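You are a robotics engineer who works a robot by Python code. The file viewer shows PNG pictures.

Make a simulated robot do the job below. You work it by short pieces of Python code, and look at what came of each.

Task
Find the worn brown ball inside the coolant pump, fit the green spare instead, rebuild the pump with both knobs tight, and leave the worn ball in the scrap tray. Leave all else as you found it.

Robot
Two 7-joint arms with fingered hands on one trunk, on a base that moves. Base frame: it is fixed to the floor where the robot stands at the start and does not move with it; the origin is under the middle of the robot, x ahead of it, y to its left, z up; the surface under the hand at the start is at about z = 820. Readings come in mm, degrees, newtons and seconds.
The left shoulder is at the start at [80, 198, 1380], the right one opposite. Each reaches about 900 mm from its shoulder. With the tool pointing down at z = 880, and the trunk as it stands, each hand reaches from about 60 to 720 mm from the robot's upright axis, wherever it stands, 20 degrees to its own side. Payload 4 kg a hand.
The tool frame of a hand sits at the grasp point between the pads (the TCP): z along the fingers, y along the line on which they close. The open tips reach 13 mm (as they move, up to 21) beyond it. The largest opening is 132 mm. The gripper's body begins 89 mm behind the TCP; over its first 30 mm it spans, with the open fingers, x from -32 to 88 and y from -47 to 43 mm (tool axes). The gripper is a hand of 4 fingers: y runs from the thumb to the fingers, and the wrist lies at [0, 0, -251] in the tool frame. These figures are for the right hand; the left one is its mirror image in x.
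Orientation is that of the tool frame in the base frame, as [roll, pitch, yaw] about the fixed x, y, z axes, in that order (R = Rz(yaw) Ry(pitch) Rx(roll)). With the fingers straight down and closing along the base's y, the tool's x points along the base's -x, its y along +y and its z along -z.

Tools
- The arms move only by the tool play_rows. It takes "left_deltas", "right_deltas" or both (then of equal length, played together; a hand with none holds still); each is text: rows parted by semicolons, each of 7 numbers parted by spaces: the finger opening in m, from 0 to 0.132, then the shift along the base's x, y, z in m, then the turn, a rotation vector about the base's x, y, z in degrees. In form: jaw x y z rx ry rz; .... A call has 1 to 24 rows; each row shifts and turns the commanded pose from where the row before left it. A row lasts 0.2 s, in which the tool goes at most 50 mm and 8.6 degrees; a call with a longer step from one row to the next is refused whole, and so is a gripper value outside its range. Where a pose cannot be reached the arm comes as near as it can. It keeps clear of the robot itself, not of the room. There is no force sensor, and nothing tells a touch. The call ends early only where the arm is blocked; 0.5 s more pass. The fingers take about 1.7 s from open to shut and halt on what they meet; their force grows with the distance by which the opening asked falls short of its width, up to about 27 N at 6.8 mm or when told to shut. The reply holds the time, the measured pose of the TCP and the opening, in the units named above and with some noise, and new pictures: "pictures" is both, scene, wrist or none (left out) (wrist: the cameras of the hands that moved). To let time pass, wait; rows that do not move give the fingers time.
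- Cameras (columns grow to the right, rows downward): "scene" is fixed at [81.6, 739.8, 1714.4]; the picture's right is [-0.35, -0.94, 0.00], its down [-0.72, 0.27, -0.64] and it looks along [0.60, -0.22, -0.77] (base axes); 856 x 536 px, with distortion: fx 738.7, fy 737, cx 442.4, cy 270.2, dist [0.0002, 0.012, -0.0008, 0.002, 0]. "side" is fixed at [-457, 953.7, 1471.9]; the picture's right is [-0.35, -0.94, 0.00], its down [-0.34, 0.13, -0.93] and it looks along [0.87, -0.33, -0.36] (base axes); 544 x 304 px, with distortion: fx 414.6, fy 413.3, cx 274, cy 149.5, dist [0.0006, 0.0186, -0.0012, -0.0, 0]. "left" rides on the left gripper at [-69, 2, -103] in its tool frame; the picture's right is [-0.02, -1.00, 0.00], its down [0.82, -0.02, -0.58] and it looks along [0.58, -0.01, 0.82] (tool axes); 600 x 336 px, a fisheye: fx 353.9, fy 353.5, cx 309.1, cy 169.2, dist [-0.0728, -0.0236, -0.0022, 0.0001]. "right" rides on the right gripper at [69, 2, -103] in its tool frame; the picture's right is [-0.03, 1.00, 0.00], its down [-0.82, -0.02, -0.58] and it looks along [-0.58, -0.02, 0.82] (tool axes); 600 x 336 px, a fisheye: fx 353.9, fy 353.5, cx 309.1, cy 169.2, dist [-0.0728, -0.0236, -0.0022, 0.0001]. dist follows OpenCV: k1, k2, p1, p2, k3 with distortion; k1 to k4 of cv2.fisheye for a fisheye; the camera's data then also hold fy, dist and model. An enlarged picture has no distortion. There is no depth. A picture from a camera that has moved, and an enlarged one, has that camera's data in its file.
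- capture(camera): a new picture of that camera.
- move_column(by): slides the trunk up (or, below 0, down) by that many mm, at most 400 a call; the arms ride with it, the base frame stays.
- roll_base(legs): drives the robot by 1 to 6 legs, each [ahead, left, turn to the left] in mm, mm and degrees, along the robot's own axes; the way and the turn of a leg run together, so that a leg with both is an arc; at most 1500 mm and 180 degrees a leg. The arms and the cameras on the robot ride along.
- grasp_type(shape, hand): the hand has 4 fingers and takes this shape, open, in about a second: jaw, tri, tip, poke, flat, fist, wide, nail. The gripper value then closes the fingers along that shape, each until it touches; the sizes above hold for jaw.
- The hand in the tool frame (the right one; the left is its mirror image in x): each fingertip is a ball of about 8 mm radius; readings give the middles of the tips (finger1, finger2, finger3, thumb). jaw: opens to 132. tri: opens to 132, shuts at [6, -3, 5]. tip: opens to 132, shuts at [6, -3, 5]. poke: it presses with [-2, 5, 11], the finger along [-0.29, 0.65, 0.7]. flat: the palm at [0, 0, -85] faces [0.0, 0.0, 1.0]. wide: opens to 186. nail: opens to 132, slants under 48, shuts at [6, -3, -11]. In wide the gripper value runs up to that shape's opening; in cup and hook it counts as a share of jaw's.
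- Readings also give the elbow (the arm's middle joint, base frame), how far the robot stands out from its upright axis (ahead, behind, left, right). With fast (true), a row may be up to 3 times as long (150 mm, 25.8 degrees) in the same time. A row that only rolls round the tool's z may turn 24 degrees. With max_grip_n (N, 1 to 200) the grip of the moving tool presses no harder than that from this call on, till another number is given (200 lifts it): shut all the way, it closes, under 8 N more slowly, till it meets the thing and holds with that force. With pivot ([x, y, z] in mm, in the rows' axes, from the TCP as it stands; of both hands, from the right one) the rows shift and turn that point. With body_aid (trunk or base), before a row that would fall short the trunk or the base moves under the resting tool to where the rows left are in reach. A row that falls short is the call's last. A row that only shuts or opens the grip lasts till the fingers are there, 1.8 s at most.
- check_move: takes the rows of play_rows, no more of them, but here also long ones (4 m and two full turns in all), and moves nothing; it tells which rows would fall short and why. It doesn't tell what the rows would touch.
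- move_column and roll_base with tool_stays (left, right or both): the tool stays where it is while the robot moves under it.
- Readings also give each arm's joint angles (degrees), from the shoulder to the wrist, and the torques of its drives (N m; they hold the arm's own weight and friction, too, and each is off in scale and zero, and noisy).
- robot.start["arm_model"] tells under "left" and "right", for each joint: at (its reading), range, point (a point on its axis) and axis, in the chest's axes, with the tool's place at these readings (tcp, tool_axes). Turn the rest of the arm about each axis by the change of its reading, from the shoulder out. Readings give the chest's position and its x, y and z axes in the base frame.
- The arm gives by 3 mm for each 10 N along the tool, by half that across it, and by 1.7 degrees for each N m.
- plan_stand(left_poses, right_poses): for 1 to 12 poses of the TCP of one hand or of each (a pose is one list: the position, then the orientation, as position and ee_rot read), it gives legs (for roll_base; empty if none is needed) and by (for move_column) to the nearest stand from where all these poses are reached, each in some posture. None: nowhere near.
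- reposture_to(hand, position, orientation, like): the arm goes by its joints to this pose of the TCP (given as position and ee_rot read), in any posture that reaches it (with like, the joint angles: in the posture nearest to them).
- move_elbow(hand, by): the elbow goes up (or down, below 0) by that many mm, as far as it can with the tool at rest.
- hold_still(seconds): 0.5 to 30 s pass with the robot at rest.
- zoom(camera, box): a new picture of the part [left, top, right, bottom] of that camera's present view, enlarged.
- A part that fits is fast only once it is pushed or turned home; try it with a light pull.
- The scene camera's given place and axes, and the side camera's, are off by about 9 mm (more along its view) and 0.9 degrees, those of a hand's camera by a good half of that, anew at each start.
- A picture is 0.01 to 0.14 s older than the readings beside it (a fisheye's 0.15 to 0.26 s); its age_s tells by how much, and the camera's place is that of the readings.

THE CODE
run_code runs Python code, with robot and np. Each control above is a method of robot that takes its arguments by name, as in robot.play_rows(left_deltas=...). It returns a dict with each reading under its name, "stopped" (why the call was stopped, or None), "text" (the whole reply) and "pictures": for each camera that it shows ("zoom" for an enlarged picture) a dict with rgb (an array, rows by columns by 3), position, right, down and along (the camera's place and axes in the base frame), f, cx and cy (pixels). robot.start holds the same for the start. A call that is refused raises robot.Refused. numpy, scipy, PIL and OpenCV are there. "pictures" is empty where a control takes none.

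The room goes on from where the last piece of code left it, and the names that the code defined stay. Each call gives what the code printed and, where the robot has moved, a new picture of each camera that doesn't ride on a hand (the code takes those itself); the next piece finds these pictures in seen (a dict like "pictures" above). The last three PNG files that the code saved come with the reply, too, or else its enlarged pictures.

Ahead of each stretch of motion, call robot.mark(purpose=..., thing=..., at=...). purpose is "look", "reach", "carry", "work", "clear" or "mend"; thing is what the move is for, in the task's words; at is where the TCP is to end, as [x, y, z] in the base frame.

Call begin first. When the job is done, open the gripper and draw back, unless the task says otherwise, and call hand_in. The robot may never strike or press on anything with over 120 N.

Request:
begin()

```text
The code runs in /workdir/runs/start0.
time: 0.0
left_position: [333.2, 413.2, 986.7]
left_ee_rot: [180.0, 0.1, -179.9]
left_opening: 131.8
left_shape: jaw
left_fingertips: [[-17.2, 74.3, 4.9], [18.0, 73.9, 4.6], [18.0, -73.8, 5.6], [-17.7, -74.0, 5.1]]
left_joint angles: [40.6, -38.9, 81.6, 70.9, 61.4, -149.6, 110.9]
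left_joint torques: [0.21, 5.98, 11.31, 5.37, -0.03, 0.07, -0.04]
left_elbow: [107.5, 219.0, 1147.8]
right_position: [632.5, 74.4, 1116.0]
right_ee_rot: [180.0, 0.0, 179.9]
right_opening: 131.6
right_shape: jaw
right_fingertips: [[18.5, 73.3, 5.3], [-17.6, 73.9, 4.5], [-18.0, -74.1, 5.5], [17.7, -74.3, 5.4]]
right_joint angles: [-26.3, 57.6, 22.4, 30.4, 124.0, 142.8, 60.3]
right_joint torques: [-0.98, 17.46, 14.84, 8.38, 0.07, -0.01, 0.24]
right_elbow: [360.7, -56.2, 1298.6]
trunk travel left (down, up): [-790.0, 50.0]
robot x, y, heading: [-1.2, 0.3, -0.1]
stands out: [689.0, 275.0, 497.0, 287.0]
chest position: [2.8, 1.3, 1380.0]
chest axes: [[1.0, 0.0, -0.0024], [0.0, 1.0, -0.0013], [0.0024, 0.0013, 1.0]]
at 0 s; pictures: scene, side
```

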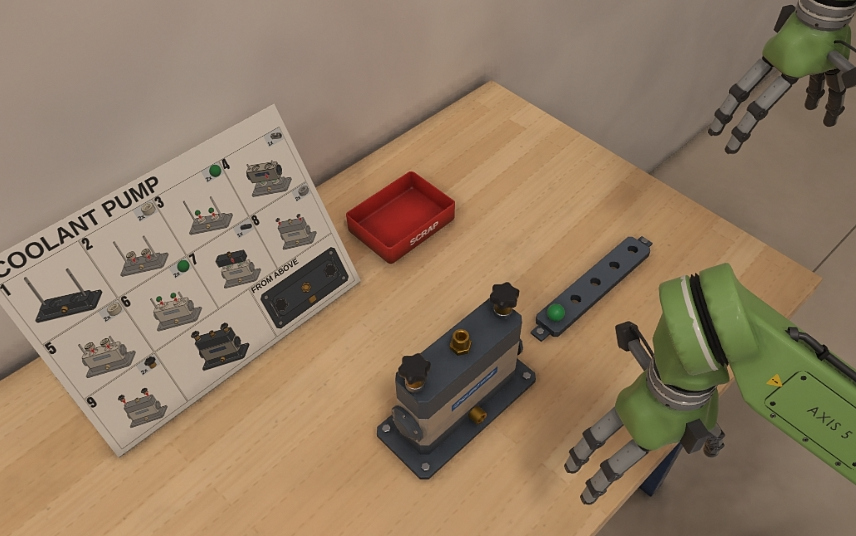

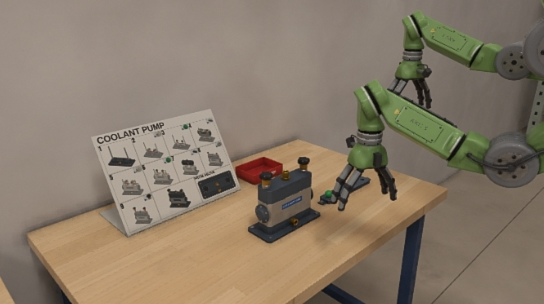

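```python
from PIL import Image
import json
def save(p,name):
    Image.fromarray(p['rgb']).save(name)
print(robot.start.keys())
r=robot.zoom(camera='scene',box=[0,95,370,465]); p=r['pictures']['zoom']; print(p['rgb'].shape,{k:v for k,v in p.items() if k!='rgb'}); save(p,'a.png')
r=robot.zoom(camera='scene',box=[360,270,560,490]); save(r['pictures']['zoom'],'b.png')
r=robot.zoom(camera='scene',box=[500,210,680,360]); save(r['pictures']['zoom'],'c.png')
print(robot.start['arm_model'])
```

```text
dict_keys(['stopped', 'text', 'time', 'left_position', 'left_ee_rot', 'left_opening', 'left_shape', 'left_fingertips', 'left_joint angles', 'left_joint torques', 'left_elbow', 'right_position', 'right_ee_rot', 'right_opening', 'right_shape', 'right_fingertips', 'right_joint angles', 'right_joint torques', 'right_elbow', 'trunk travel left (down, up)', 'robot x, y, heading', 'stands out', 'chest position', 'chest axes', 'pictures', 'arm_model'])
(537, 856, 3) {'position': array([  81.6,  739.8, 1714.4]), 'right': array([-0.3527, -0.9357,  0.    ]), 'down': array([-0.721 ,  0.2718, -0.6375]), 'along': array([ 0.5965, -0.2248, -0.7705]), 'f': 1067.7, 'cx': 644.6, 'cy': 253.7, 'age_s': 0.073}
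{'left': {'at': [40.57, -38.94, 81.56, 70.89, 61.44, -149.57, 110.85], 'range': [[-107.0, 107.0], [-66.0, 124.0], [-26.0, 95.0], [2.0, 147.0], [-164.0, 164.0], [-164.0, 164.0], [-172.0, 172.0]], 'point': [[76.5, 195.6, 100.6], [76.7, 195.8, 0.6], [-3.1, 127.3, -130.3], [103.6, 218.6, -229.1], [182.5, 286.2, -223.0], [326.9, 409.8, -139.7], [327.2, 410.0, -209.7]], 'axis': [[-0.0024, -0.0013, 1.0], [0.6504, -0.7596, 0.0006], [0.6504, -0.7596, 0.0006], [0.6504, -0.7596, 0.0006], [-0.6957, -0.5959, -0.4012], [-0.3107, -0.8107, 0.4962], [-0.0041, -0.0033, 1.0]], 'slides': [False, False, False, False, False, False, False], 'tcp': [327.9, 410.6, -391.1], 'tool_axes': [[-1.0, 0.0006, -0.0041], [0.0006, 1.0, 0.0033], [0.0041, 0.0033, -1.0]]}, 'right': {'at': [-26.31, 57.56, 22.44, 30.41, 123.96, 142.78, 60.31], 'range': [[-107.0, 107.0], [-66.0, 124.0], [-26.0, 95.0], [2.0, 147.0], [-164.0, 164.0], [-164.0, 164.0], [-172.0, 172.0]], 'point': [[76.5, -199.4, 100.1], [76.7, -199.3, 0.1], [204.0, -136.4, -89.6], [357.8, -60.3, -82.8], [451.1, -14.1, -82.3], [625.3, 72.0, -9.4], [625.6, 72.1, -79.4]], 'axis': [[0.0024, 0.0013, -1.0], [0.4433, -0.8964, -0.0001], [0.4433, -0.8964, -0.0001], [0.4433, -0.8964, -0.0001], [0.8392, 0.415, 0.3514], [0.4315, 0.7531, -0.4966], [0.0042, 0.0023, -1.0]], 'slides': [False, False, False, False, False, False, False], 'tcp': [626.3, 72.6, -260.7], 'tool_axes': [[-1.0, 0.0007, -0.0042], [0.0007, 1.0, 0.0023], [0.0042, 0.0023, -1.0]]}}
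at 0 s; pictures: a.png, b.png, c.png
```

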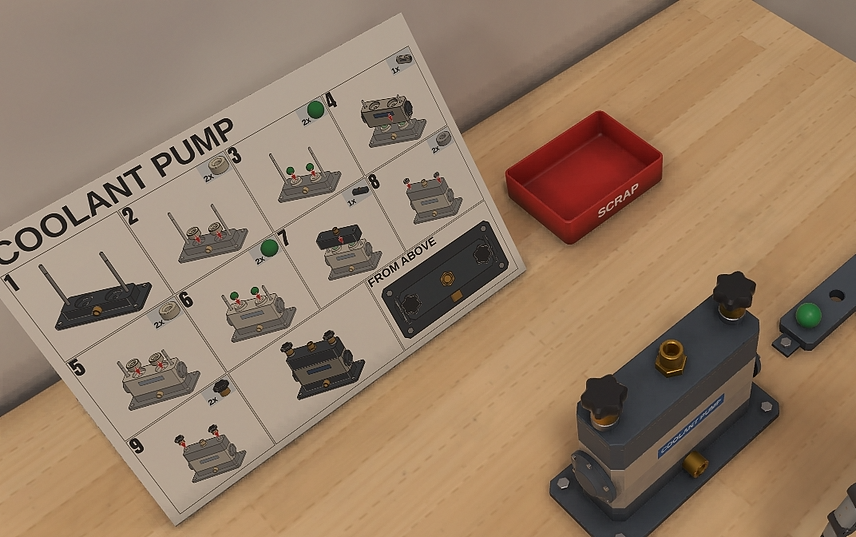

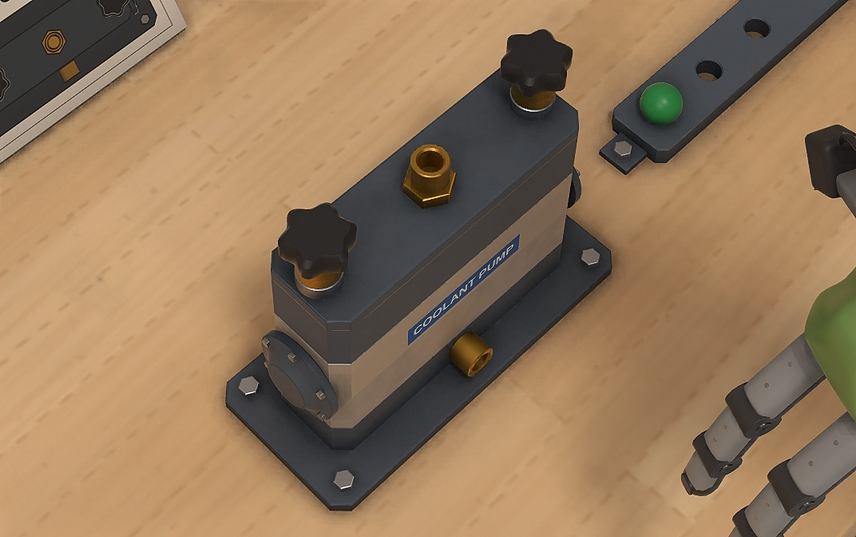

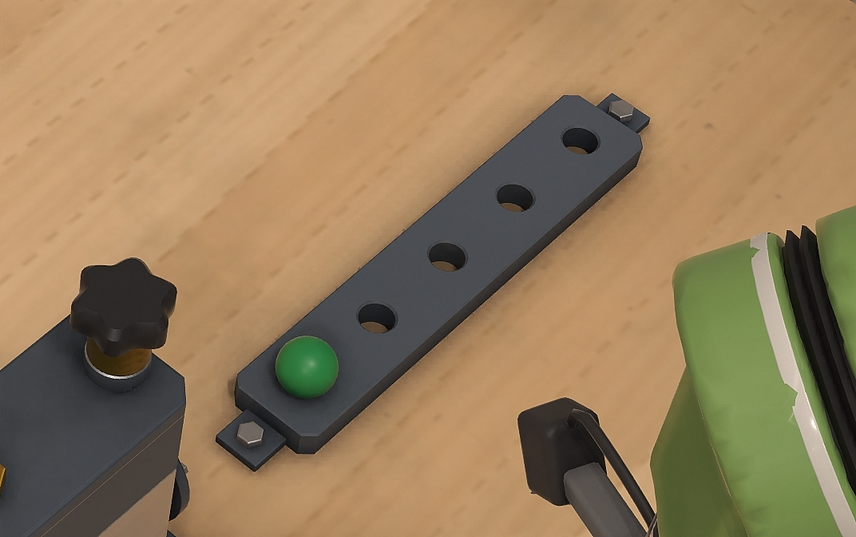

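```python
r=robot.zoom(camera='scene',box=[0,225,180,340]); save(r['pictures']['zoom'],'a.png')
r=robot.zoom(camera='scene',box=[150,120,330,250]); save(r['pictures']['zoom'],'b.png')
r=robot.zoom(camera='scene',box=[40,290,220,430]); save(r['pictures']['zoom'],'c.png')
```

```text
at 0 s; pictures: a.png, b.png, c.png
```

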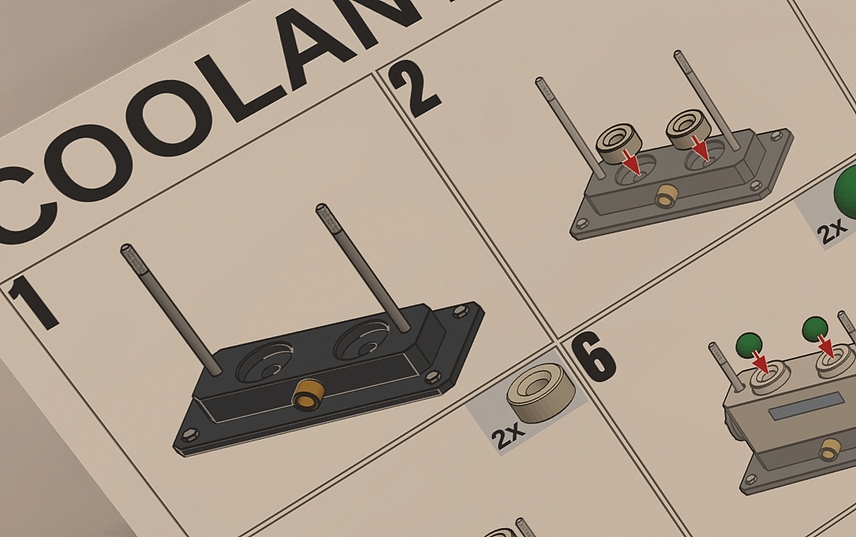

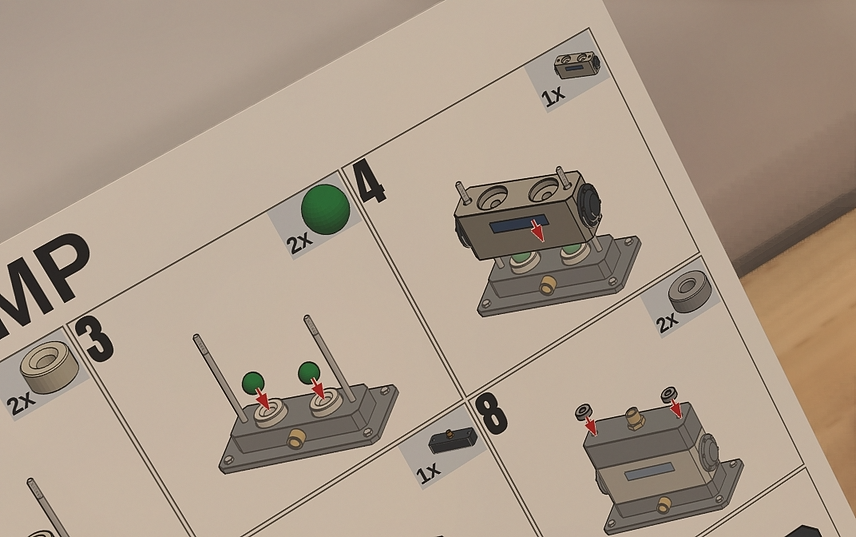

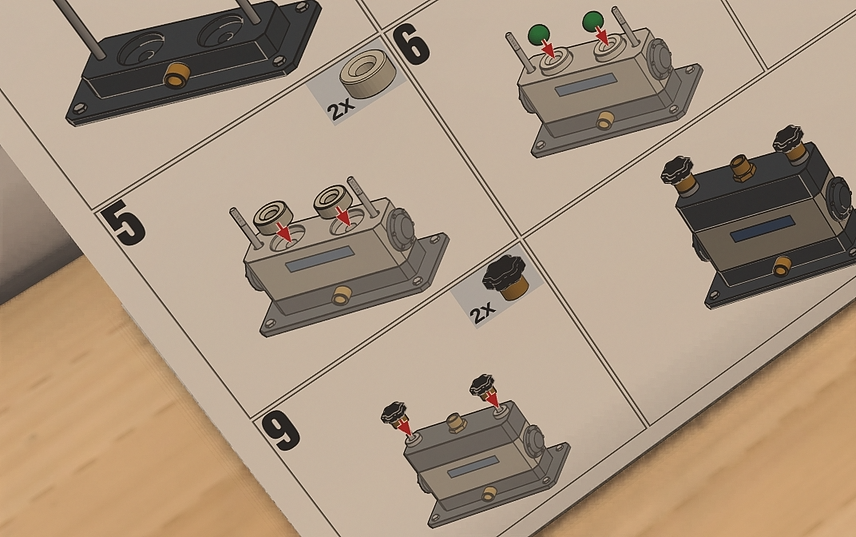

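```python
r=robot.zoom(camera='scene',box=[190,175,360,330]); save(r['pictures']['zoom'],'a.png')
r=robot.zoom(camera='scene',box=[130,250,280,380]); save(r['pictures']['zoom'],'b.png')
r=robot.zoom(camera='side',box=[230,140,380,250]); save(r['pictures']['zoom'],'c.png')
```

```text
at 0 s; pictures: a.png, b.png, c.png
```

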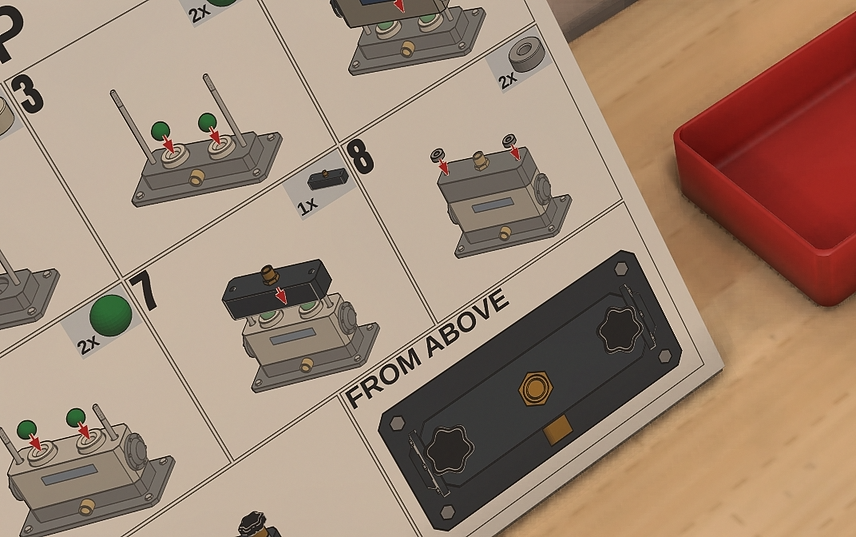

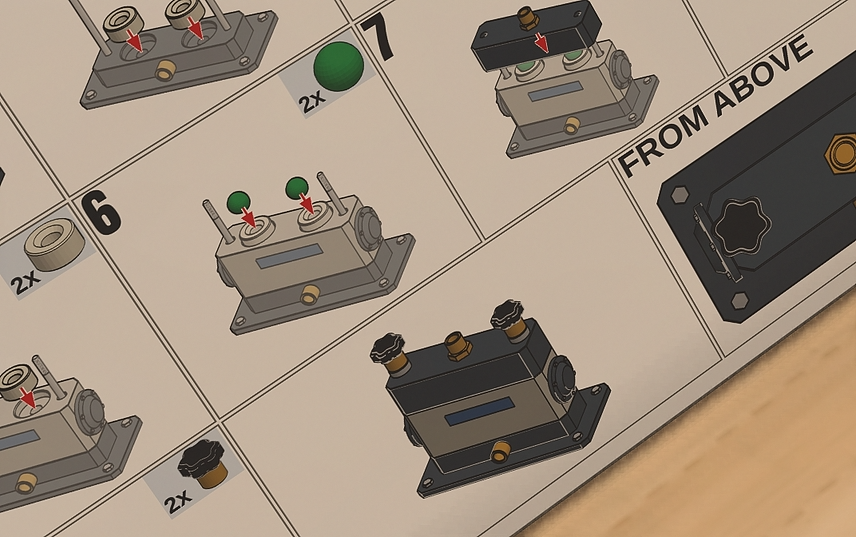

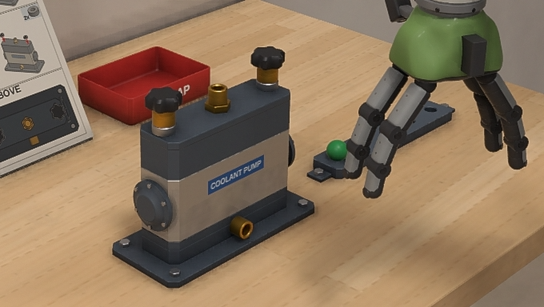

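```python
import cv2
from scipy.spatial.transform import Rotation as Rot
np.set_printoptions(precision=1,suppress=True,linewidth=160)
def ray(p,u,v):
    if 'dist' in p and p.get('dist') is not None:
        K=np.array([[p['f'],0,p['cx']],[0,p.get('fy',p['f']),p['cy']],[0,0,1.]])
        d=np.array(p['dist'],float)
        pt=np.array([[[u,v]]],float)
        if 'fish' in str(p.get('model','')):
            x,y=cv2.fisheye.undistortPoints(pt,K,d)[0,0]
        else:
            x,y=cv2.undistortPoints(pt,K,d)[0,0]
    else:
        x=(u-p['cx'])/p['f'];y=(v-p['cy'])/p['f']
    d=np.array(p['right'])*x+np.array(p['down'])*y+np.array(p['along'])
    return np.array(p['position'],float),d/np.linalg.norm(d)
def onz(p,u,v,z):
    o,d=ray(p,u,v); return o+d*(z-o[2])/d[2]
def tri(*obs):
    A=np.zeros((3,3));b=np.zeros(3);rs=[]
    for p,u,v in obs:
        o,d=ray(p,u,v);M=np.eye(3)-np.outer(d,d);A+=M;b+=M@o;rs.append((o,M))
    X=np.linalg.solve(A,b)
    return X,[round(float(np.linalg.norm(M@(X-o))),1) for o,M in rs]
def proj(p,X):
    X=np.atleast_2d(np.array(X,float))-np.array(p['position'])
    c=np.stack([X@np.array(p['right']),X@np.array(p['down']),X@np.array(p['along'])],1)
    if 'dist' in p and p.get('dist') is not None:
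        K=np.array([[p['f'],0,p['cx']],[0,p.get('fy',p['f']),p['cy']],[0,0,1.]])
        d=np.array(p['dist'],float)
        if 'fish' in str(p.get('model','')):
            return cv2.fisheye.projectPoints(c[None],np.zeros(3),np.zeros(3),K,d)[0][0]
        return cv2.projectPoints(c,np.zeros(3),np.zeros(3),K,d)[0][:,0]
    return np.stack([p['cx']+p['f']*c[:,0]/c[:,2],p['cy']+p['f']*c[:,1]/c[:,2]],1)
def zoom(cam,box,name=None):
    p=robot.zoom(camera=cam,box=[int(b) for b in box])['pictures']['zoom']
    if name: save(p,name)
    return p
def cap(cam,name=None):
    p=robot.capture(camera=cam)['pictures'][cam]
    if name: save(p,name)
    return p
S0=robot.start['pictures']['scene'];D0=robot.start['pictures']['side']
print({k:v for k,v in S0.items() if k!='rgb'})
Zs=zoom('scene',[360,270,560,490],'a.png')
Zd=zoom('side',[240,150,340,250],'b.png')
L0=cap('left','l.png');R0=cap('right','r.png')
print({k:v for k,v in L0.items() if k!='rgb'})
im=np.vstack([L0['rgb'],R0['rgb']]);Image.fromarray(im).save('c.png')
import os; os.remove('l.png'); os.remove('r.png')
```

```text
{'position': array([  81.6,  739.8, 1714.4]), 'right': array([-0.4, -0.9,  0. ]), 'down': array([-0.7,  0.3, -0.6]), 'along': array([ 0.6, -0.2, -0.8]), 'f': 738.7, 'cx': 442.4, 'cy': 270.2, 'fy': 737.0, 'dist': array([ 0.,  0., -0.,  0.,  0.]), 'model': 'radial', 'age_s': 0.073}
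{'position': array([ 403. ,  415.4, 1090.4]), 'right': array([ 0., -1., -0.]), 'down': array([-0.8, -0. ,  0.6]), 'along': array([-0.6, -0. , -0.8]), 'f': 353.9, 'cx': 309.1, 'cy': 169.2, 'fy': 353.5, 'dist': array([-0.1, -0. , -0. ,  0. ]), 'model': 'fisheye', 'age_s': 0.203}
at 0 s; pictures: a.png, b.png, c.png
```

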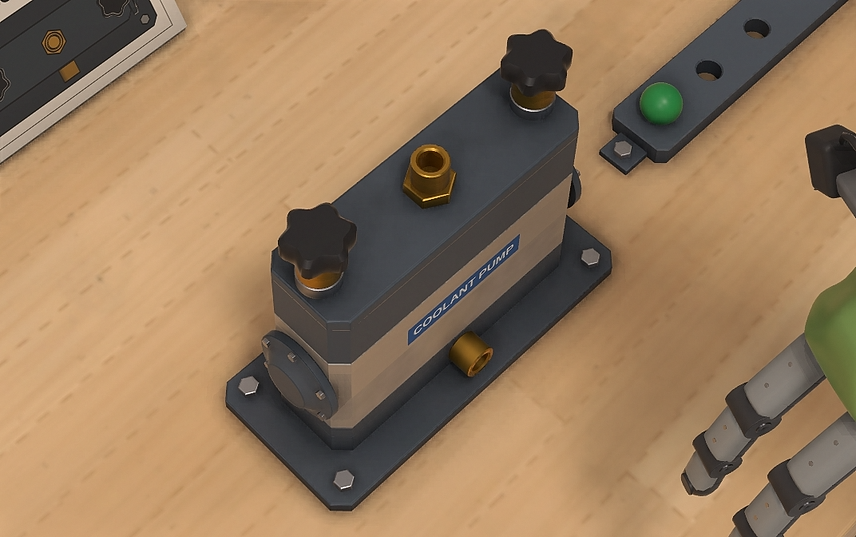

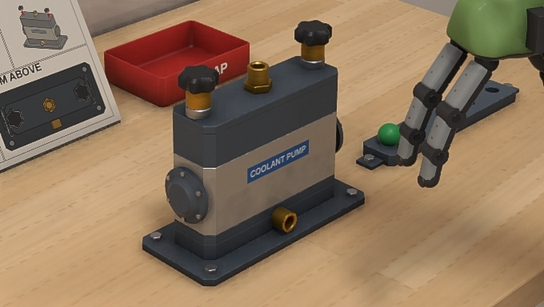

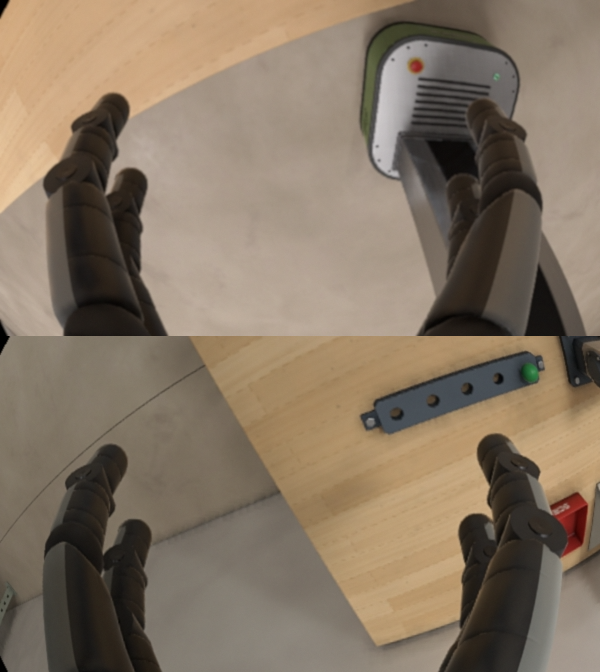

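```python
F={'knobA':((317,236),(198,74)),'knobB':((537,58),(313,27)),'outlet':((430,159),(259,66)),'b1':((248,385),(157,236)),'b2':((344,479),(211,268)),'b3':((590,257),(352,191)),'ball':((661,103),(389,134)),'rb':((623,149),(369,159)),'inlet':((480,361),(290,223))}
for k,(a,b) in F.items():
    print(k,tri((Zs,*a),(Zd,*b)))
for k in ['b1','b2','b3','rb']:
    print(k,onz(Zs,*F[k][0],832),onz(Zd,*F[k][1],832))
print('ball', tri((Zs,661,103),(R0,529,374-336)))
print('rb', tri((Zs,623,149),(R0,540,364-336)))
print('rb2', tri((S0,644,241),(R0,370,422-336)))
for nm,uv in {'tab1':(491,82),'tab2':(821,280),'tab3':(598,535),'tray1':(411,172),'tray2':(455,201),'tray3':(393,248),'tray4':(347,214),'board1':(360,283),'board2':(120,457)}.items():
    print(nm,onz(S0,*uv,820 if 'tray' not in nm else 855))
Zr=zoom('right',[330,0,600,150],'a.png')
```

```text
knobA (array([ 509.1,  614.6, 1007.1]), [2.0, 2.0])
knobB (array([ 565.4,  478.7, 1011. ]), [1.3, 1.3])
outlet (array([540.5, 544.7, 990.8]), [0.9, 0.9])
b1 (array([538. , 648.1, 832.3]), [0.7, 0.7])
b2 (array([469. , 618.3, 832.3]), [1.2, 1.2])
b3 (array([543.3, 442.2, 836.9]), [0.3, 0.3])
ball (array([618.3, 362.4, 850.4]), [0.4, 0.4])
rb (array([607.8, 390.4, 830.8]), [0.5, 0.5])
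inlet (array([502.9, 526.9, 840.7]), [0.5, 0.5])
b1 [537.9 647.4 832. ] [538.8 648.6 832. ]
b2 [468.6 617.1 832. ] [469.8 619.3 832. ]
b3 [545.8 440.3 832. ] [551.1 438.5 832. ]
rb [607.  390.4 832. ] [606. 392. 832.]
ball (array([628.7, 358. , 839.9]), [3.6, 3.6])
rb (array([613.2, 388.5, 826.1]), [2.5, 2.5])
rb2 (array([722.5, 148.2, 815.2]), [2.5, 2.5])
tab1 [1195.9  216.7  820. ]
tab2 [548.5 -62.5 820. ]
tab3 [317.3 450.  820. ]
tray1 [968.6 462.5 855. ]
tray2 [877.5 417.8 855. ]
tray3 [815.8 544.9 855. ]
tray4 [911.5 591.5 855. ]
board1 [794.9 607.5 820. ]
board2 [626.1 983.1 820. ]
at 0 s; pictures: a.png
```

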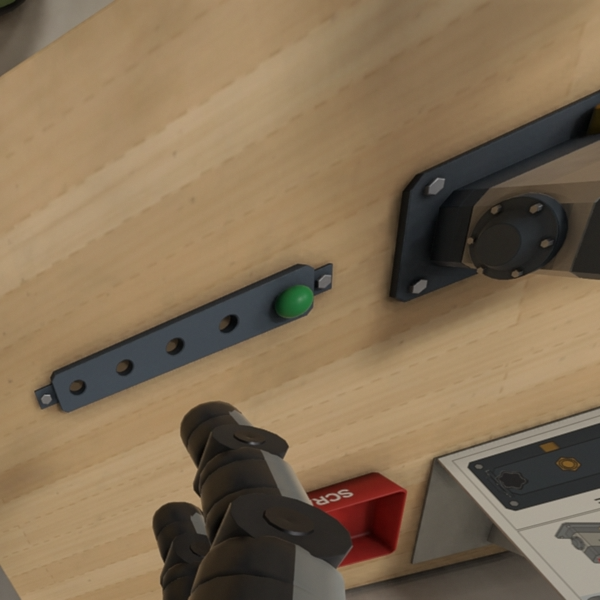

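```python
Zl=zoom('left',[330,0,600,336],'a.png')
Zd2=zoom('side',[300,130,544,304],'b.png')
Zs2=zoom('scene',[560,300,856,536],'c.png')
for z in (200,300,350):
    print(z,[onz(L0,u,v,z) for u,v in [(385,45),(505,55),(378,170),(400,135),(470,138)]])
print([onz(L0,u,v,820) for u,v in [(0,213),(150,105),(408,0)]])
print([onz(R0,u,v-336,820) for u,v in [(191,337),(280,492),(380,645),(440,632)]])
print([onz(D0,u,v,820) for u,v in [(447,190),(27,233),(296,140),(300,297)]])
```

```text
200 [array([177.1, 211.9, 200. ]), array([ 200.6, -166.4,  200. ]), array([-223.9,  185. ,  200. ]), array([-95. , 134.1, 200. ]), array([ -92.3, -106.2,  200. ])]
300 [array([202.5, 234.8, 300. ]), array([ 223.4, -101.1,  300. ]), array([-153.5,  210.9,  300. ]), array([-39.1, 165.7, 300. ]), array([-36.7, -47.6, 300. ])]
350 [array([215.2, 246.2, 350. ]), array([234.7, -68.4, 350. ]), array([-118.3,  223.8,  350. ]), array([-11.1, 181.5, 350. ]), array([ -8.9, -18.3, 350. ])]
[array([100.7, 969.8, 820. ]), array([280.1, 557.5, 820. ]), array([374.9, 338.1, 820. ])]
[array([601.8, -60.8, 820. ]), array([822.9,  31.5, 820. ]), array([1222.6,  214.4,  820. ]), array([1194.4,  348. ,  820. ])]
[array([550.7, -67.1, 820. ]), array([ 752. , 1258.3,  820. ]), array([1213.6,  220.7,  820. ]), array([233.3, 633. , 820. ])]
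at 0 s; pictures: a.png, b.png, c.png
```

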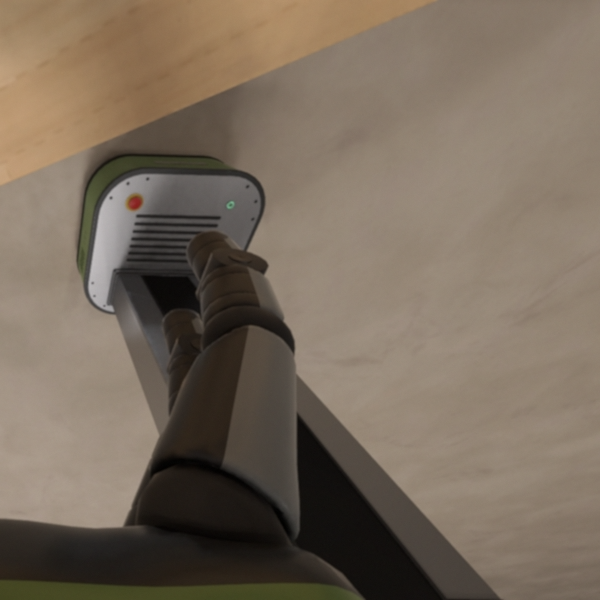

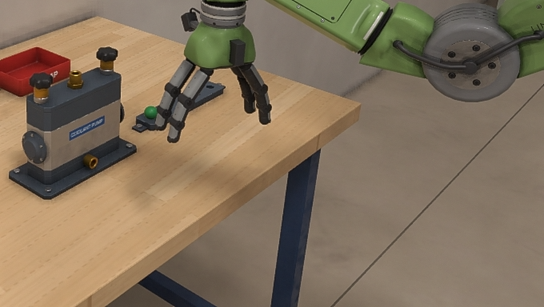

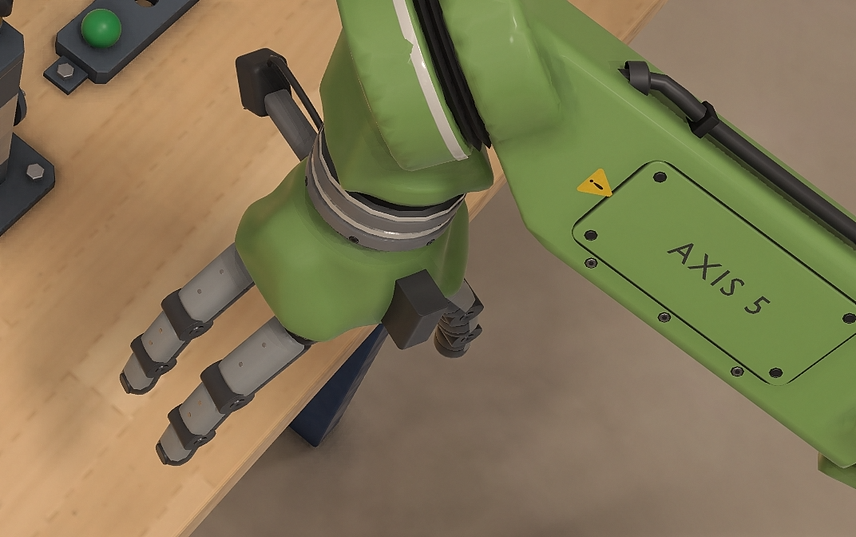

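```python
import time
ZA=zoom('scene',[385,340,455,410],'a.png'); print(ZA['f'])
ZB=zoom('scene',[470,270,540,340],'b.png')
ZC=zoom('side',[262,160,312,200],'c.png'); print(ZC['f'])
AM=robot.start['arm_model']
def fk(h,q):
    m=AM[h];T=np.eye(4);pts=[]
    for i in range(7):
        a=np.array(m['axis'][i]);a=a/np.linalg.norm(a);p=np.array(m['point'][i])
        pts.append(T[:3,:3]@p+T[:3,3])
        R=Rot.from_rotvec(a*np.radians(q[i]-m['at'][i])).as_matrix()
        Ti=np.eye(4);Ti[:3,:3]=R;Ti[:3,3]=p-R@p
        T=T@Ti
    return T[:3,:3]@np.array(m['tcp'])+T[:3,3],T[:3,:3]@np.array(m['tool_axes']).T,np.array(pts)
from scipy.optimize import least_squares
def ik(h,P,R,q0):
    rg=np.array(AM[h]['range'])
    def f(q):
        p,r,_=fk(h,q)
        return np.r_[p-P,np.degrees(Rot.from_matrix(r@R.T).as_rotvec())*3,(q-q0)*0.01]
    s=least_squares(f,np.clip(q0,rg[:,0]+1,rg[:,1]-1),bounds=(rg[:,0],rg[:,1]))
    return s.x,np.linalg.norm(s.fun[:6])
def Rdown(yaw): return Rot.from_euler('xyz',[180,0,yaw],degrees=True).as_matrix()
TH=np.radians(23.3);N=np.array([np.cos(TH),np.sin(TH),0]);T_=np.array([-np.sin(TH),np.cos(TH),0]);Z=np.array([0,0,1.])
def W(n,t,z): return N*n+T_*t+Z*z
def NT(P): P=np.array(P); return np.array([P@N,P@T_,P[2]])
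for k,v in {'A':[509,614.6,1007],'B':[565.4,478.7,1011],'ball':[622,360,848],'tray':[893,504,855]}.items(): print(k,NT(v))
for bn,bt in [(230,200),(230,260),(260,220)]:
    print('stand',bn,bt)
    for h,nm,P,yaw in [('right','A',(710,363,1000),180),('right','B',(708,216,1000),180),('right','ball',(713,85,850),180),('right','lowball',(710,320,880),180),('right','park',(600,150,850),180),('left','cover',(710,290,950),90),('left','cover',(710,290,950),270),('left','body',(710,290,1080),90),('left','cpark',(640,520,840),90)]:
        q,e=ik(h,np.array([P[0]-bn,P[1]-bt,P[2]-1380.]),Rdown(yaw),np.array(AM[h]['at']))
        print(h,nm,q,round(e,1))
```

```text
5643.5
3173.5
A [ 710.6  363.1 1007. ]
B [ 708.6  216.  1011. ]
ball [713.7  84.6 848. ]
tray [1019.5  109.7  855. ]
stand 230 200
right A [-41.9  29.7  27.7  53.6 122.5 144.7  74.5] 0.0
right B [-28.2   1.4  55.4  58.9 112.9 156.2  51.1] 0.0
right ball [-11.7   1.5  23.4  76.5 134.9 127.   56.6] 0.0
right lowball [-38.4  24.2  16.9  56.7 138.4 121.3  86.8] 0.0
right park [-27.  -13.2  22.4  95.7 131.  132.9  68. ] 0.0
left cover [ -14.7  -10.6   58.4   62.4   56.1 -142.7   70.8] 0.0
left cover [  3.  -50.8  95.   43.6  48.2 -81.7 172. ] 123.3
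left body [ -14.7  -14.3   92.6   39.6   74.4 -164.    89.1] 0.0
left cpark [  20.4  -21.3   48.4   69.5   40.6 -119.4   20.1] 0.0
stand 230 260
right A [-36.9  17.4  39.4  57.4 116.5 152.   63.4] 0.0
right B [-21.1  -6.8  62.8  59.8 112.4 156.7  43.5] 0.0
right ball [ -3.4  -0.5  24.6  77.5 134.6 127.4  48. ] 0.0
right lowball [-32.7  15.3  20.9  65.4 134.7 127.3  77.5] 0.0
right park [-16.9 -17.5  23.1  99.4 130.9 133.   57.9] 0.0
left cover [ -22.4   -6.1   57.    58.    54.2 -140.2   76.5] 0.0
left cover [ -3.7 -45.9  95.   35.6  50.9 -76.6 172. ] 136.7
left body [ -22.4   -7.6   87.2   38.4   74.4 -164.    96.7] 0.0
left cpark [  10.9  -25.3   50.2   71.7   40.5 -119.3   29.6] 0.0
stand 260 220
right A [-42.5  18.7  37.4  58.3 116.2 152.4  68.7] 0.0
right B [-27.7  -9.6  64.2  61.8 110.8 158.5  48.5] 0.0
right ball [ -9.6  -5.   24.5  83.5 133.2 129.7  52.9] 0.0
right lowball [-38.7  15.4  20.3  66.2 134.5 127.7  83.2] 0.0
right park [-26.1 -19.1  21.6 102.7 130.7 133.4  66.9] 0.0
left cover [ -18.7  -16.8   61.7   65.8   57.1 -143.9   75.6] 0.0
left cover [  1.3 -62.7  95.   54.6  48.7 -77.8 172. ] 127.6
left body [ -18.6  -22.7   95.    47.    74.4 -164.    93. ] 5.8
left cpark [  19.   -29.    50.1   75.7   40.8 -119.7   21.8] 0.0
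at 0 s; pictures: a.png, b.png, c.png
```

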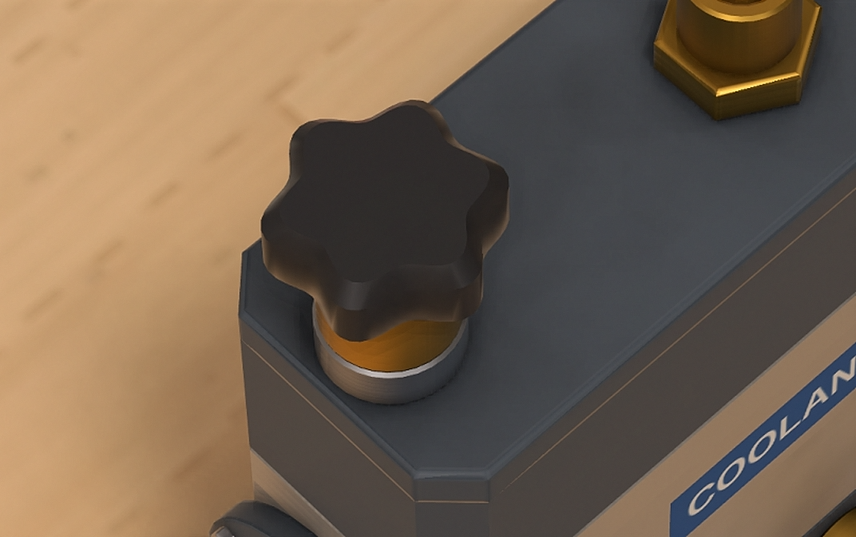

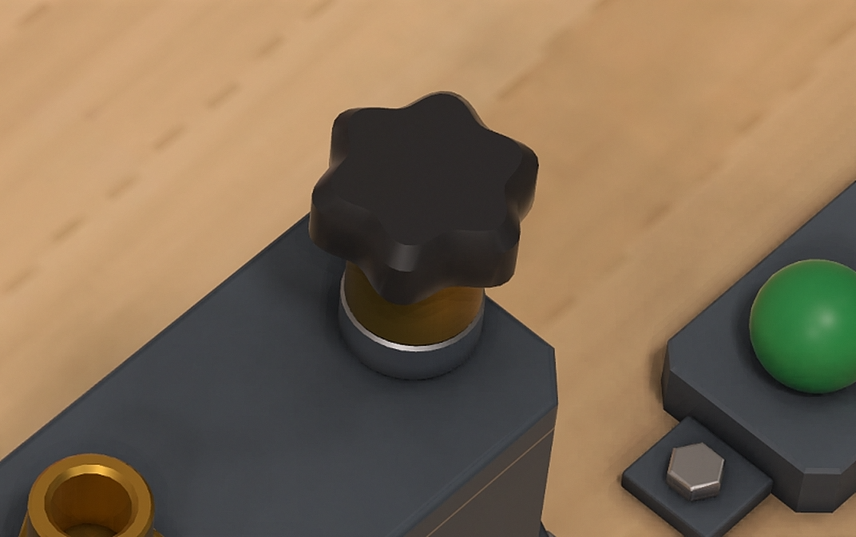

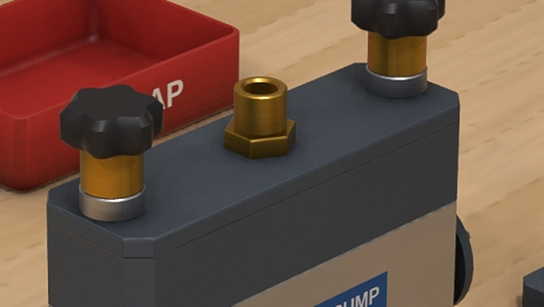

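```python
KEEP={'S0':S0,'D0':D0,'Zs':Zs,'Zd':Zd,'R0':R0,'Zr':Zr}
Zs_rack=zoom('scene',[500,210,680,360]); Zs_tray=zoom('scene',[335,160,470,275])
robot.mark(purpose='reach',thing='coolant pump',at=[float(x) for x in W(872,314,1166)])
r=robot.move_column(by=50)
r=robot.roll_base(legs=[[189,285,23.4]])
print(r['text'])
ST=r
R1=cap('right','a.png')
```

```text
time: 4.1
left_position: [265.6, 820.5, 1036.0]
left_ee_rot: [-180.0, -0.1, -156.4]
left_opening: 131.8
left_shape: jaw
left_fingertips: [[-17.2, 74.3, 4.9], [18.0, 73.9, 4.6], [18.0, -73.8, 5.6], [-17.7, -74.0, 5.1]]
left_joint angles: [40.6, -39.4, 82.6, 70.3, 61.5, -149.7, 110.9]
left_joint torques: [-0.19, 5.47, 11.19, 5.75, -0.03, -0.05, 0.0]
left_elbow: [134.9, 553.0, 1199.8]
right_position: [673.7, 631.4, 1166.7]
right_ee_rot: [-179.9, -0.1, -156.3]
right_opening: 131.6
right_shape: jaw
right_fingertips: [[18.5, 73.3, 5.3], [-17.6, 73.9, 4.5], [-18.0, -74.1, 5.5], [17.7, -74.3, 5.4]]
right_joint angles: [-26.3, 57.7, 22.9, 29.8, 123.8, 142.9, 60.2]
right_joint torques: [-0.05, 17.16, 15.03, 8.95, 0.0, 0.08, 0.19]
right_elbow: [478.4, 399.5, 1346.8]
trunk travel left (down, up): [-838.0, 2.0]
robot x, y, heading: [130.2, 306.2, 24.0]
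stands out: [691.0, 275.0, 498.0, 285.0]
chest position: [127.0, 311.5, 1427.9]
chest axes: [[0.9165, 0.4001, -0.0031], [-0.4001, 0.9165, -0.0025], [0.0018, 0.0035, 1.0]]
at 4 s; pictures: scene, side, a.png
```

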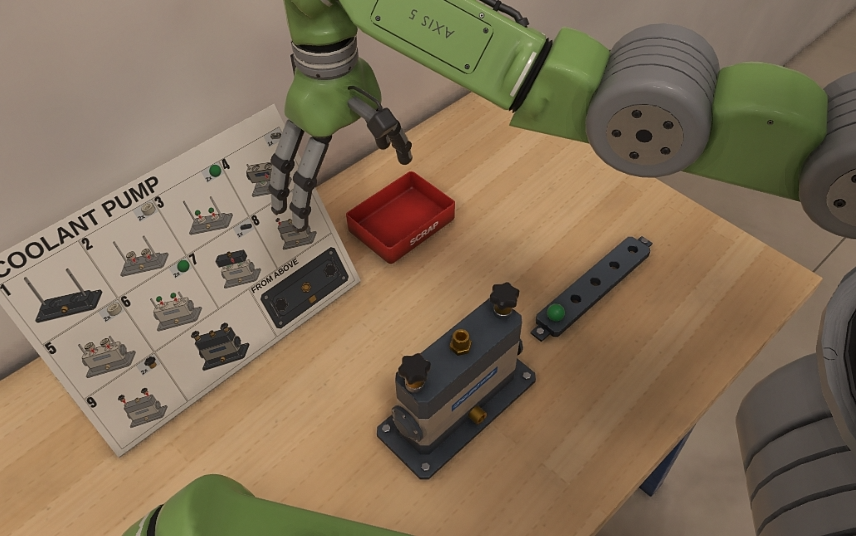

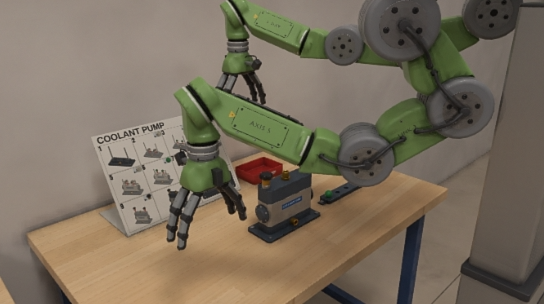

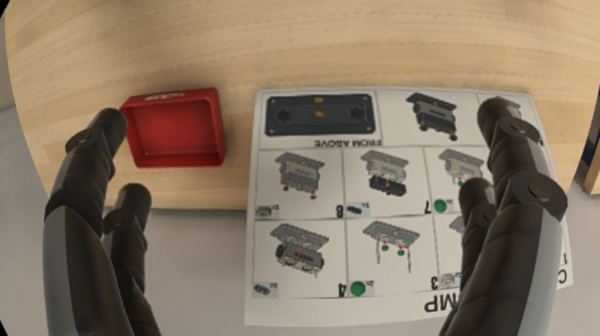

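```python
for nm,p,pts in [('A',ZA,[(420,108),(490,178),(466,262),(350,282),(276,215),(308,130)]),('B',ZB,[(445,98),(522,152),(505,228),(405,243),(327,190),(350,118)])]:
    P=np.array([NT(onz(p,u,v,1009)) for u,v in pts]);c=P.mean(0);d=P-c
    a=np.degrees(np.arctan2(d[:,1],d[:,0]));print(nm,c,a,np.hypot(d[:,0],d[:,1]),np.degrees(np.angle(np.exp(6j*np.radians(a)).mean()))/6)
THD=np.degrees(TH)
def RT(yaw,tilt=0,tiltdir=0):
    # table-frame yaw; tilt leans the fingers toward the table-frame azimuth tiltdir
    a=np.radians(tiltdir)+TH
    ax=np.array([np.sin(a),-np.cos(a),0])
    return Rot.from_rotvec(ax*np.radians(tilt)).as_matrix()@Rdown(yaw+THD)
def pose(r,h): return np.array(r[h+'_position']),Rot.from_euler('xyz',r[h+'_ee_rot'],degrees=True).as_matrix()
def yawof(R): return (np.degrees(np.arctan2(R[1,0],R[0,0]))-THD)%360
def readings(n=6):
    rs=[robot.capture(camera='side') for _ in range(n)]
    return rs
rs=readings(6)
print(rs[0].keys())
for x in rs: print(x.get('right_position'),x.get('right_ee_rot'),x.get('right_fingertips'),x.get('time'))
Z1=zoom('right',[100,60,420,240],'a.png')
Zh=zoom('scene',[260,110,430,240],'b.png')
Zh2=zoom('side',[150,170,260,260],'c.png')
```

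```text
A [ 709.6  361.2 1009. ] [ -61.6 -123.  -177.3  118.3   58.1    1.9] [15.9 15.6 16.6 15.5 16.2 16.2] -0.6054873991665871
B [ 710.4  212.2 1009. ] [ -58.7 -120.1 -177.6  120.4   59.5    3. ] [15.3 16.  16.4 14.8 16.2 15.7] 1.0940356050483302
dict_keys(['stopped', 'text', 'taken', 'pictures'])
None None None None
None None None None
None None None None
None None None None
None None None None
None None None None
at 4 s; pictures: a.png, b.png, c.png
```

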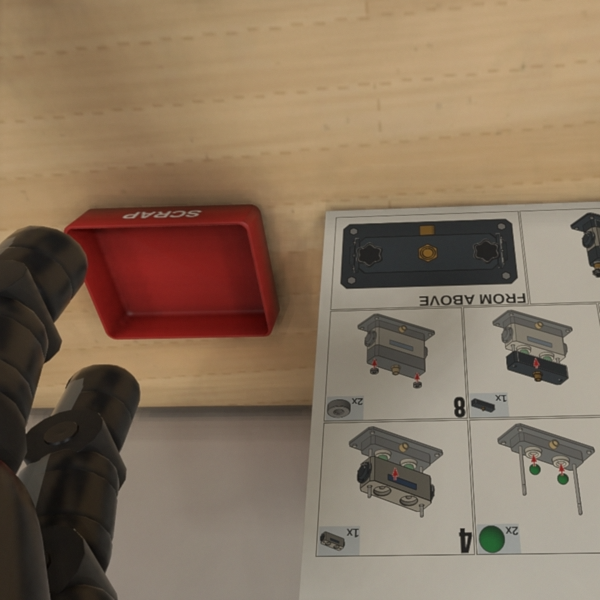

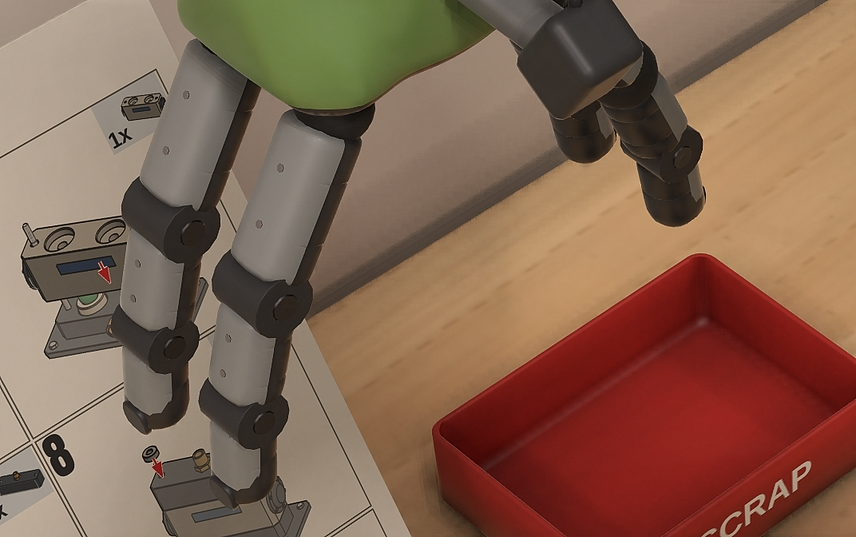

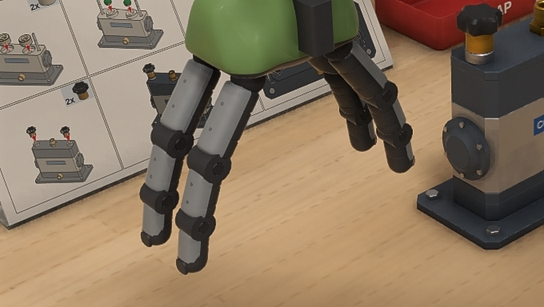

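```python
from scipy.spatial.transform import Slerp
CMD={h:list(pose(ST,h)) for h in ('left','right')}
JAW={'left':0.132,'right':0.132}
LAST={'r':ST}
def plan(h,wps,v=38.,w=7.5,rnd=25.,n=None,start=None):
    # wps: list of (P,R,jaw); returns poses per row along a corner-rounded path with eased ends
    P0,R0=start if start else CMD[h]
    Ps=[np.array(P0,float)];Rs=[R0];Js=[JAW[h]]
    for P,R,j in wps:
        Ps.append(np.array(P,float) if P is not None else Ps[-1]);Rs.append(R if R is not None else Rs[-1]);Js.append(j if j is not None else Js[-1])
    c=[0.]
    for i in range(1,len(Ps)):
        ang=np.degrees(Rot.from_matrix(Rs[i]@Rs[i-1].T).magnitude())
        c.append(c[-1]+max(np.linalg.norm(Ps[i]-Ps[i-1])/v,ang/w,1e-3))
    c=np.array(c);Ps=np.array(Ps);sl=Slerp(c,Rot.from_matrix(np.array(Rs)))
    def pos(s):
        p=np.array([np.interp(s,c,Ps[:,k]) for k in range(3)])
        for i in range(1,len(c)-1):
            L0=np.linalg.norm(Ps[i]-Ps[i-1]);L1=np.linalg.norm(Ps[i+1]-Ps[i])
            if min(L0,L1)<1e-6 or rnd<=0: continue
            a=min(rnd/L0,.45)*(c[i]-c[i-1]);b=min(rnd/L1,.45)*(c[i+1]-c[i])
            if c[i]-a<s<c[i]+b:
                u=(s-c[i]+a)/(a+b)
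                A=np.array([np.interp(c[i]-a,c,Ps[:,k]) for k in range(3)]);B=np.array([np.interp(c[i]+b,c,Ps[:,k]) for k in range(3)])
                p=(1-u)**2*A+2*u*(1-u)*Ps[i]+u*u*B
        return p
    if n is None: n=int(np.ceil(c[-1]))+(2 if c[-1]>1.5 else 1)
    wt=np.ones(n)
    if n>=3: wt[0]=.5;wt[-1]=.4
    if n>=6: wt[1]=.9;wt[-2]=.8
    ss=np.clip(np.cumsum(wt)/wt.sum()*c[-1],0,c[-1])
    return [(pos(s),sl(s).as_matrix(),float(np.interp(s,c,Js))) for s in ss]
def rows_of(h,ps,start=None):
    P,R=start if start else CMD[h];out=[]
    for p,r,j in ps:
        d=(p-P)/1000;rv=np.degrees(Rot.from_matrix(r@R.T).as_rotvec())
        out.append('%.4f %.6f %.6f %.6f %.4f %.4f %.4f'%(j,*d,*rv));P,R=p,r
    return out
def show(r,hs=('right',)):
    for h in hs:
        P,R=pose(r,h);e=np.degrees(Rot.from_matrix(R@CMD[h][1].T).as_rotvec())
        print(h,'t',r['time'],'NT',NT(P),'yaw %.1f'%yawof(R),'err',NT(P-CMD[h][0]),e,'open',r[h+'_opening'],'stopped',r['stopped'])
        print('   tips',r[h+'_fingertips'],'q',r[h+'_joint angles'],'tq',r[h+'_joint torques'])
def play(plans,quiet=False,**kw):
    n=max(len(p) for p in plans.values())
    for h in plans: plans[h]=list(plans[h])+[plans[h][-1]]*(n-len(plans[h]))
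    for i in range(0,n,24):
        a={h+'_deltas':'; '.join(rows_of(h,p[i:i+24])) for h,p in plans.items()}
        r=robot.play_rows(**a,**kw);LAST['r']=r
        for h,p in plans.items():
            e=p[i:i+24][-1];CMD[h]=[e[0],e[1]];JAW[h]=e[2]
        if r['stopped']:
            print('STOPPED',r['stopped']);print(r['text']);break
    if not quiet: show(r,tuple(plans))
    return r
def go(h,wps,v=38.,w=7.5,rnd=25.,n=None,**kw): return play({h:plan(h,wps,v,w,rnd,n)},**kw)
def chk(h,wps,**k):
    r=robot.check_move(**{h+'_deltas':'; '.join(rows_of(h,plan(h,wps,**k))[:24])});print(r['text'])
def mark(p,t,P): robot.mark(purpose=p,thing=t,at=[round(float(x),1) for x in P])
chk('right',[(W(725,290,1115),RT(100),0.085),(W(710,214,1050),RT(90),0.07)])
mark('reach','right knob',W(710,214,1002))
r=go('right',[(W(725,290,1115),RT(100),0.095)])
R2=cap('right','a.png')
R2z=zoom('right',[150,0,486,336],'b.png')
```

```text
every row is in reach
right fingertips at the last pose, as now bent (base frame): [[628.0, 519.0, 1046.0], [642.0, 486.0, 1046.0], [506.0, 427.0, 1046.0], [492.0, 461.0, 1046.0]]
right t 7.8 NT [ 722.4  284.7 1115.5] yaw 99.9 err [-2.6 -5.3  0.5] [ 0.  -0.2 -0.1] open 91.9 stopped None
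   tips [[18.1, 54.6, 4.6], [-18.1, 55.2, 5.2], [-18.6, -54.9, 4.5], [17.6, -55.2, 4.9]] q [-31.6, 2.8, 78.4, 32.9, 117.2, 150.9, 139.3] tq [-0.7, 10.94, 14.88, 8.76, 0.06, 0.17, 0.2]
at 8 s; pictures: scene, side, a.png, b.png
```

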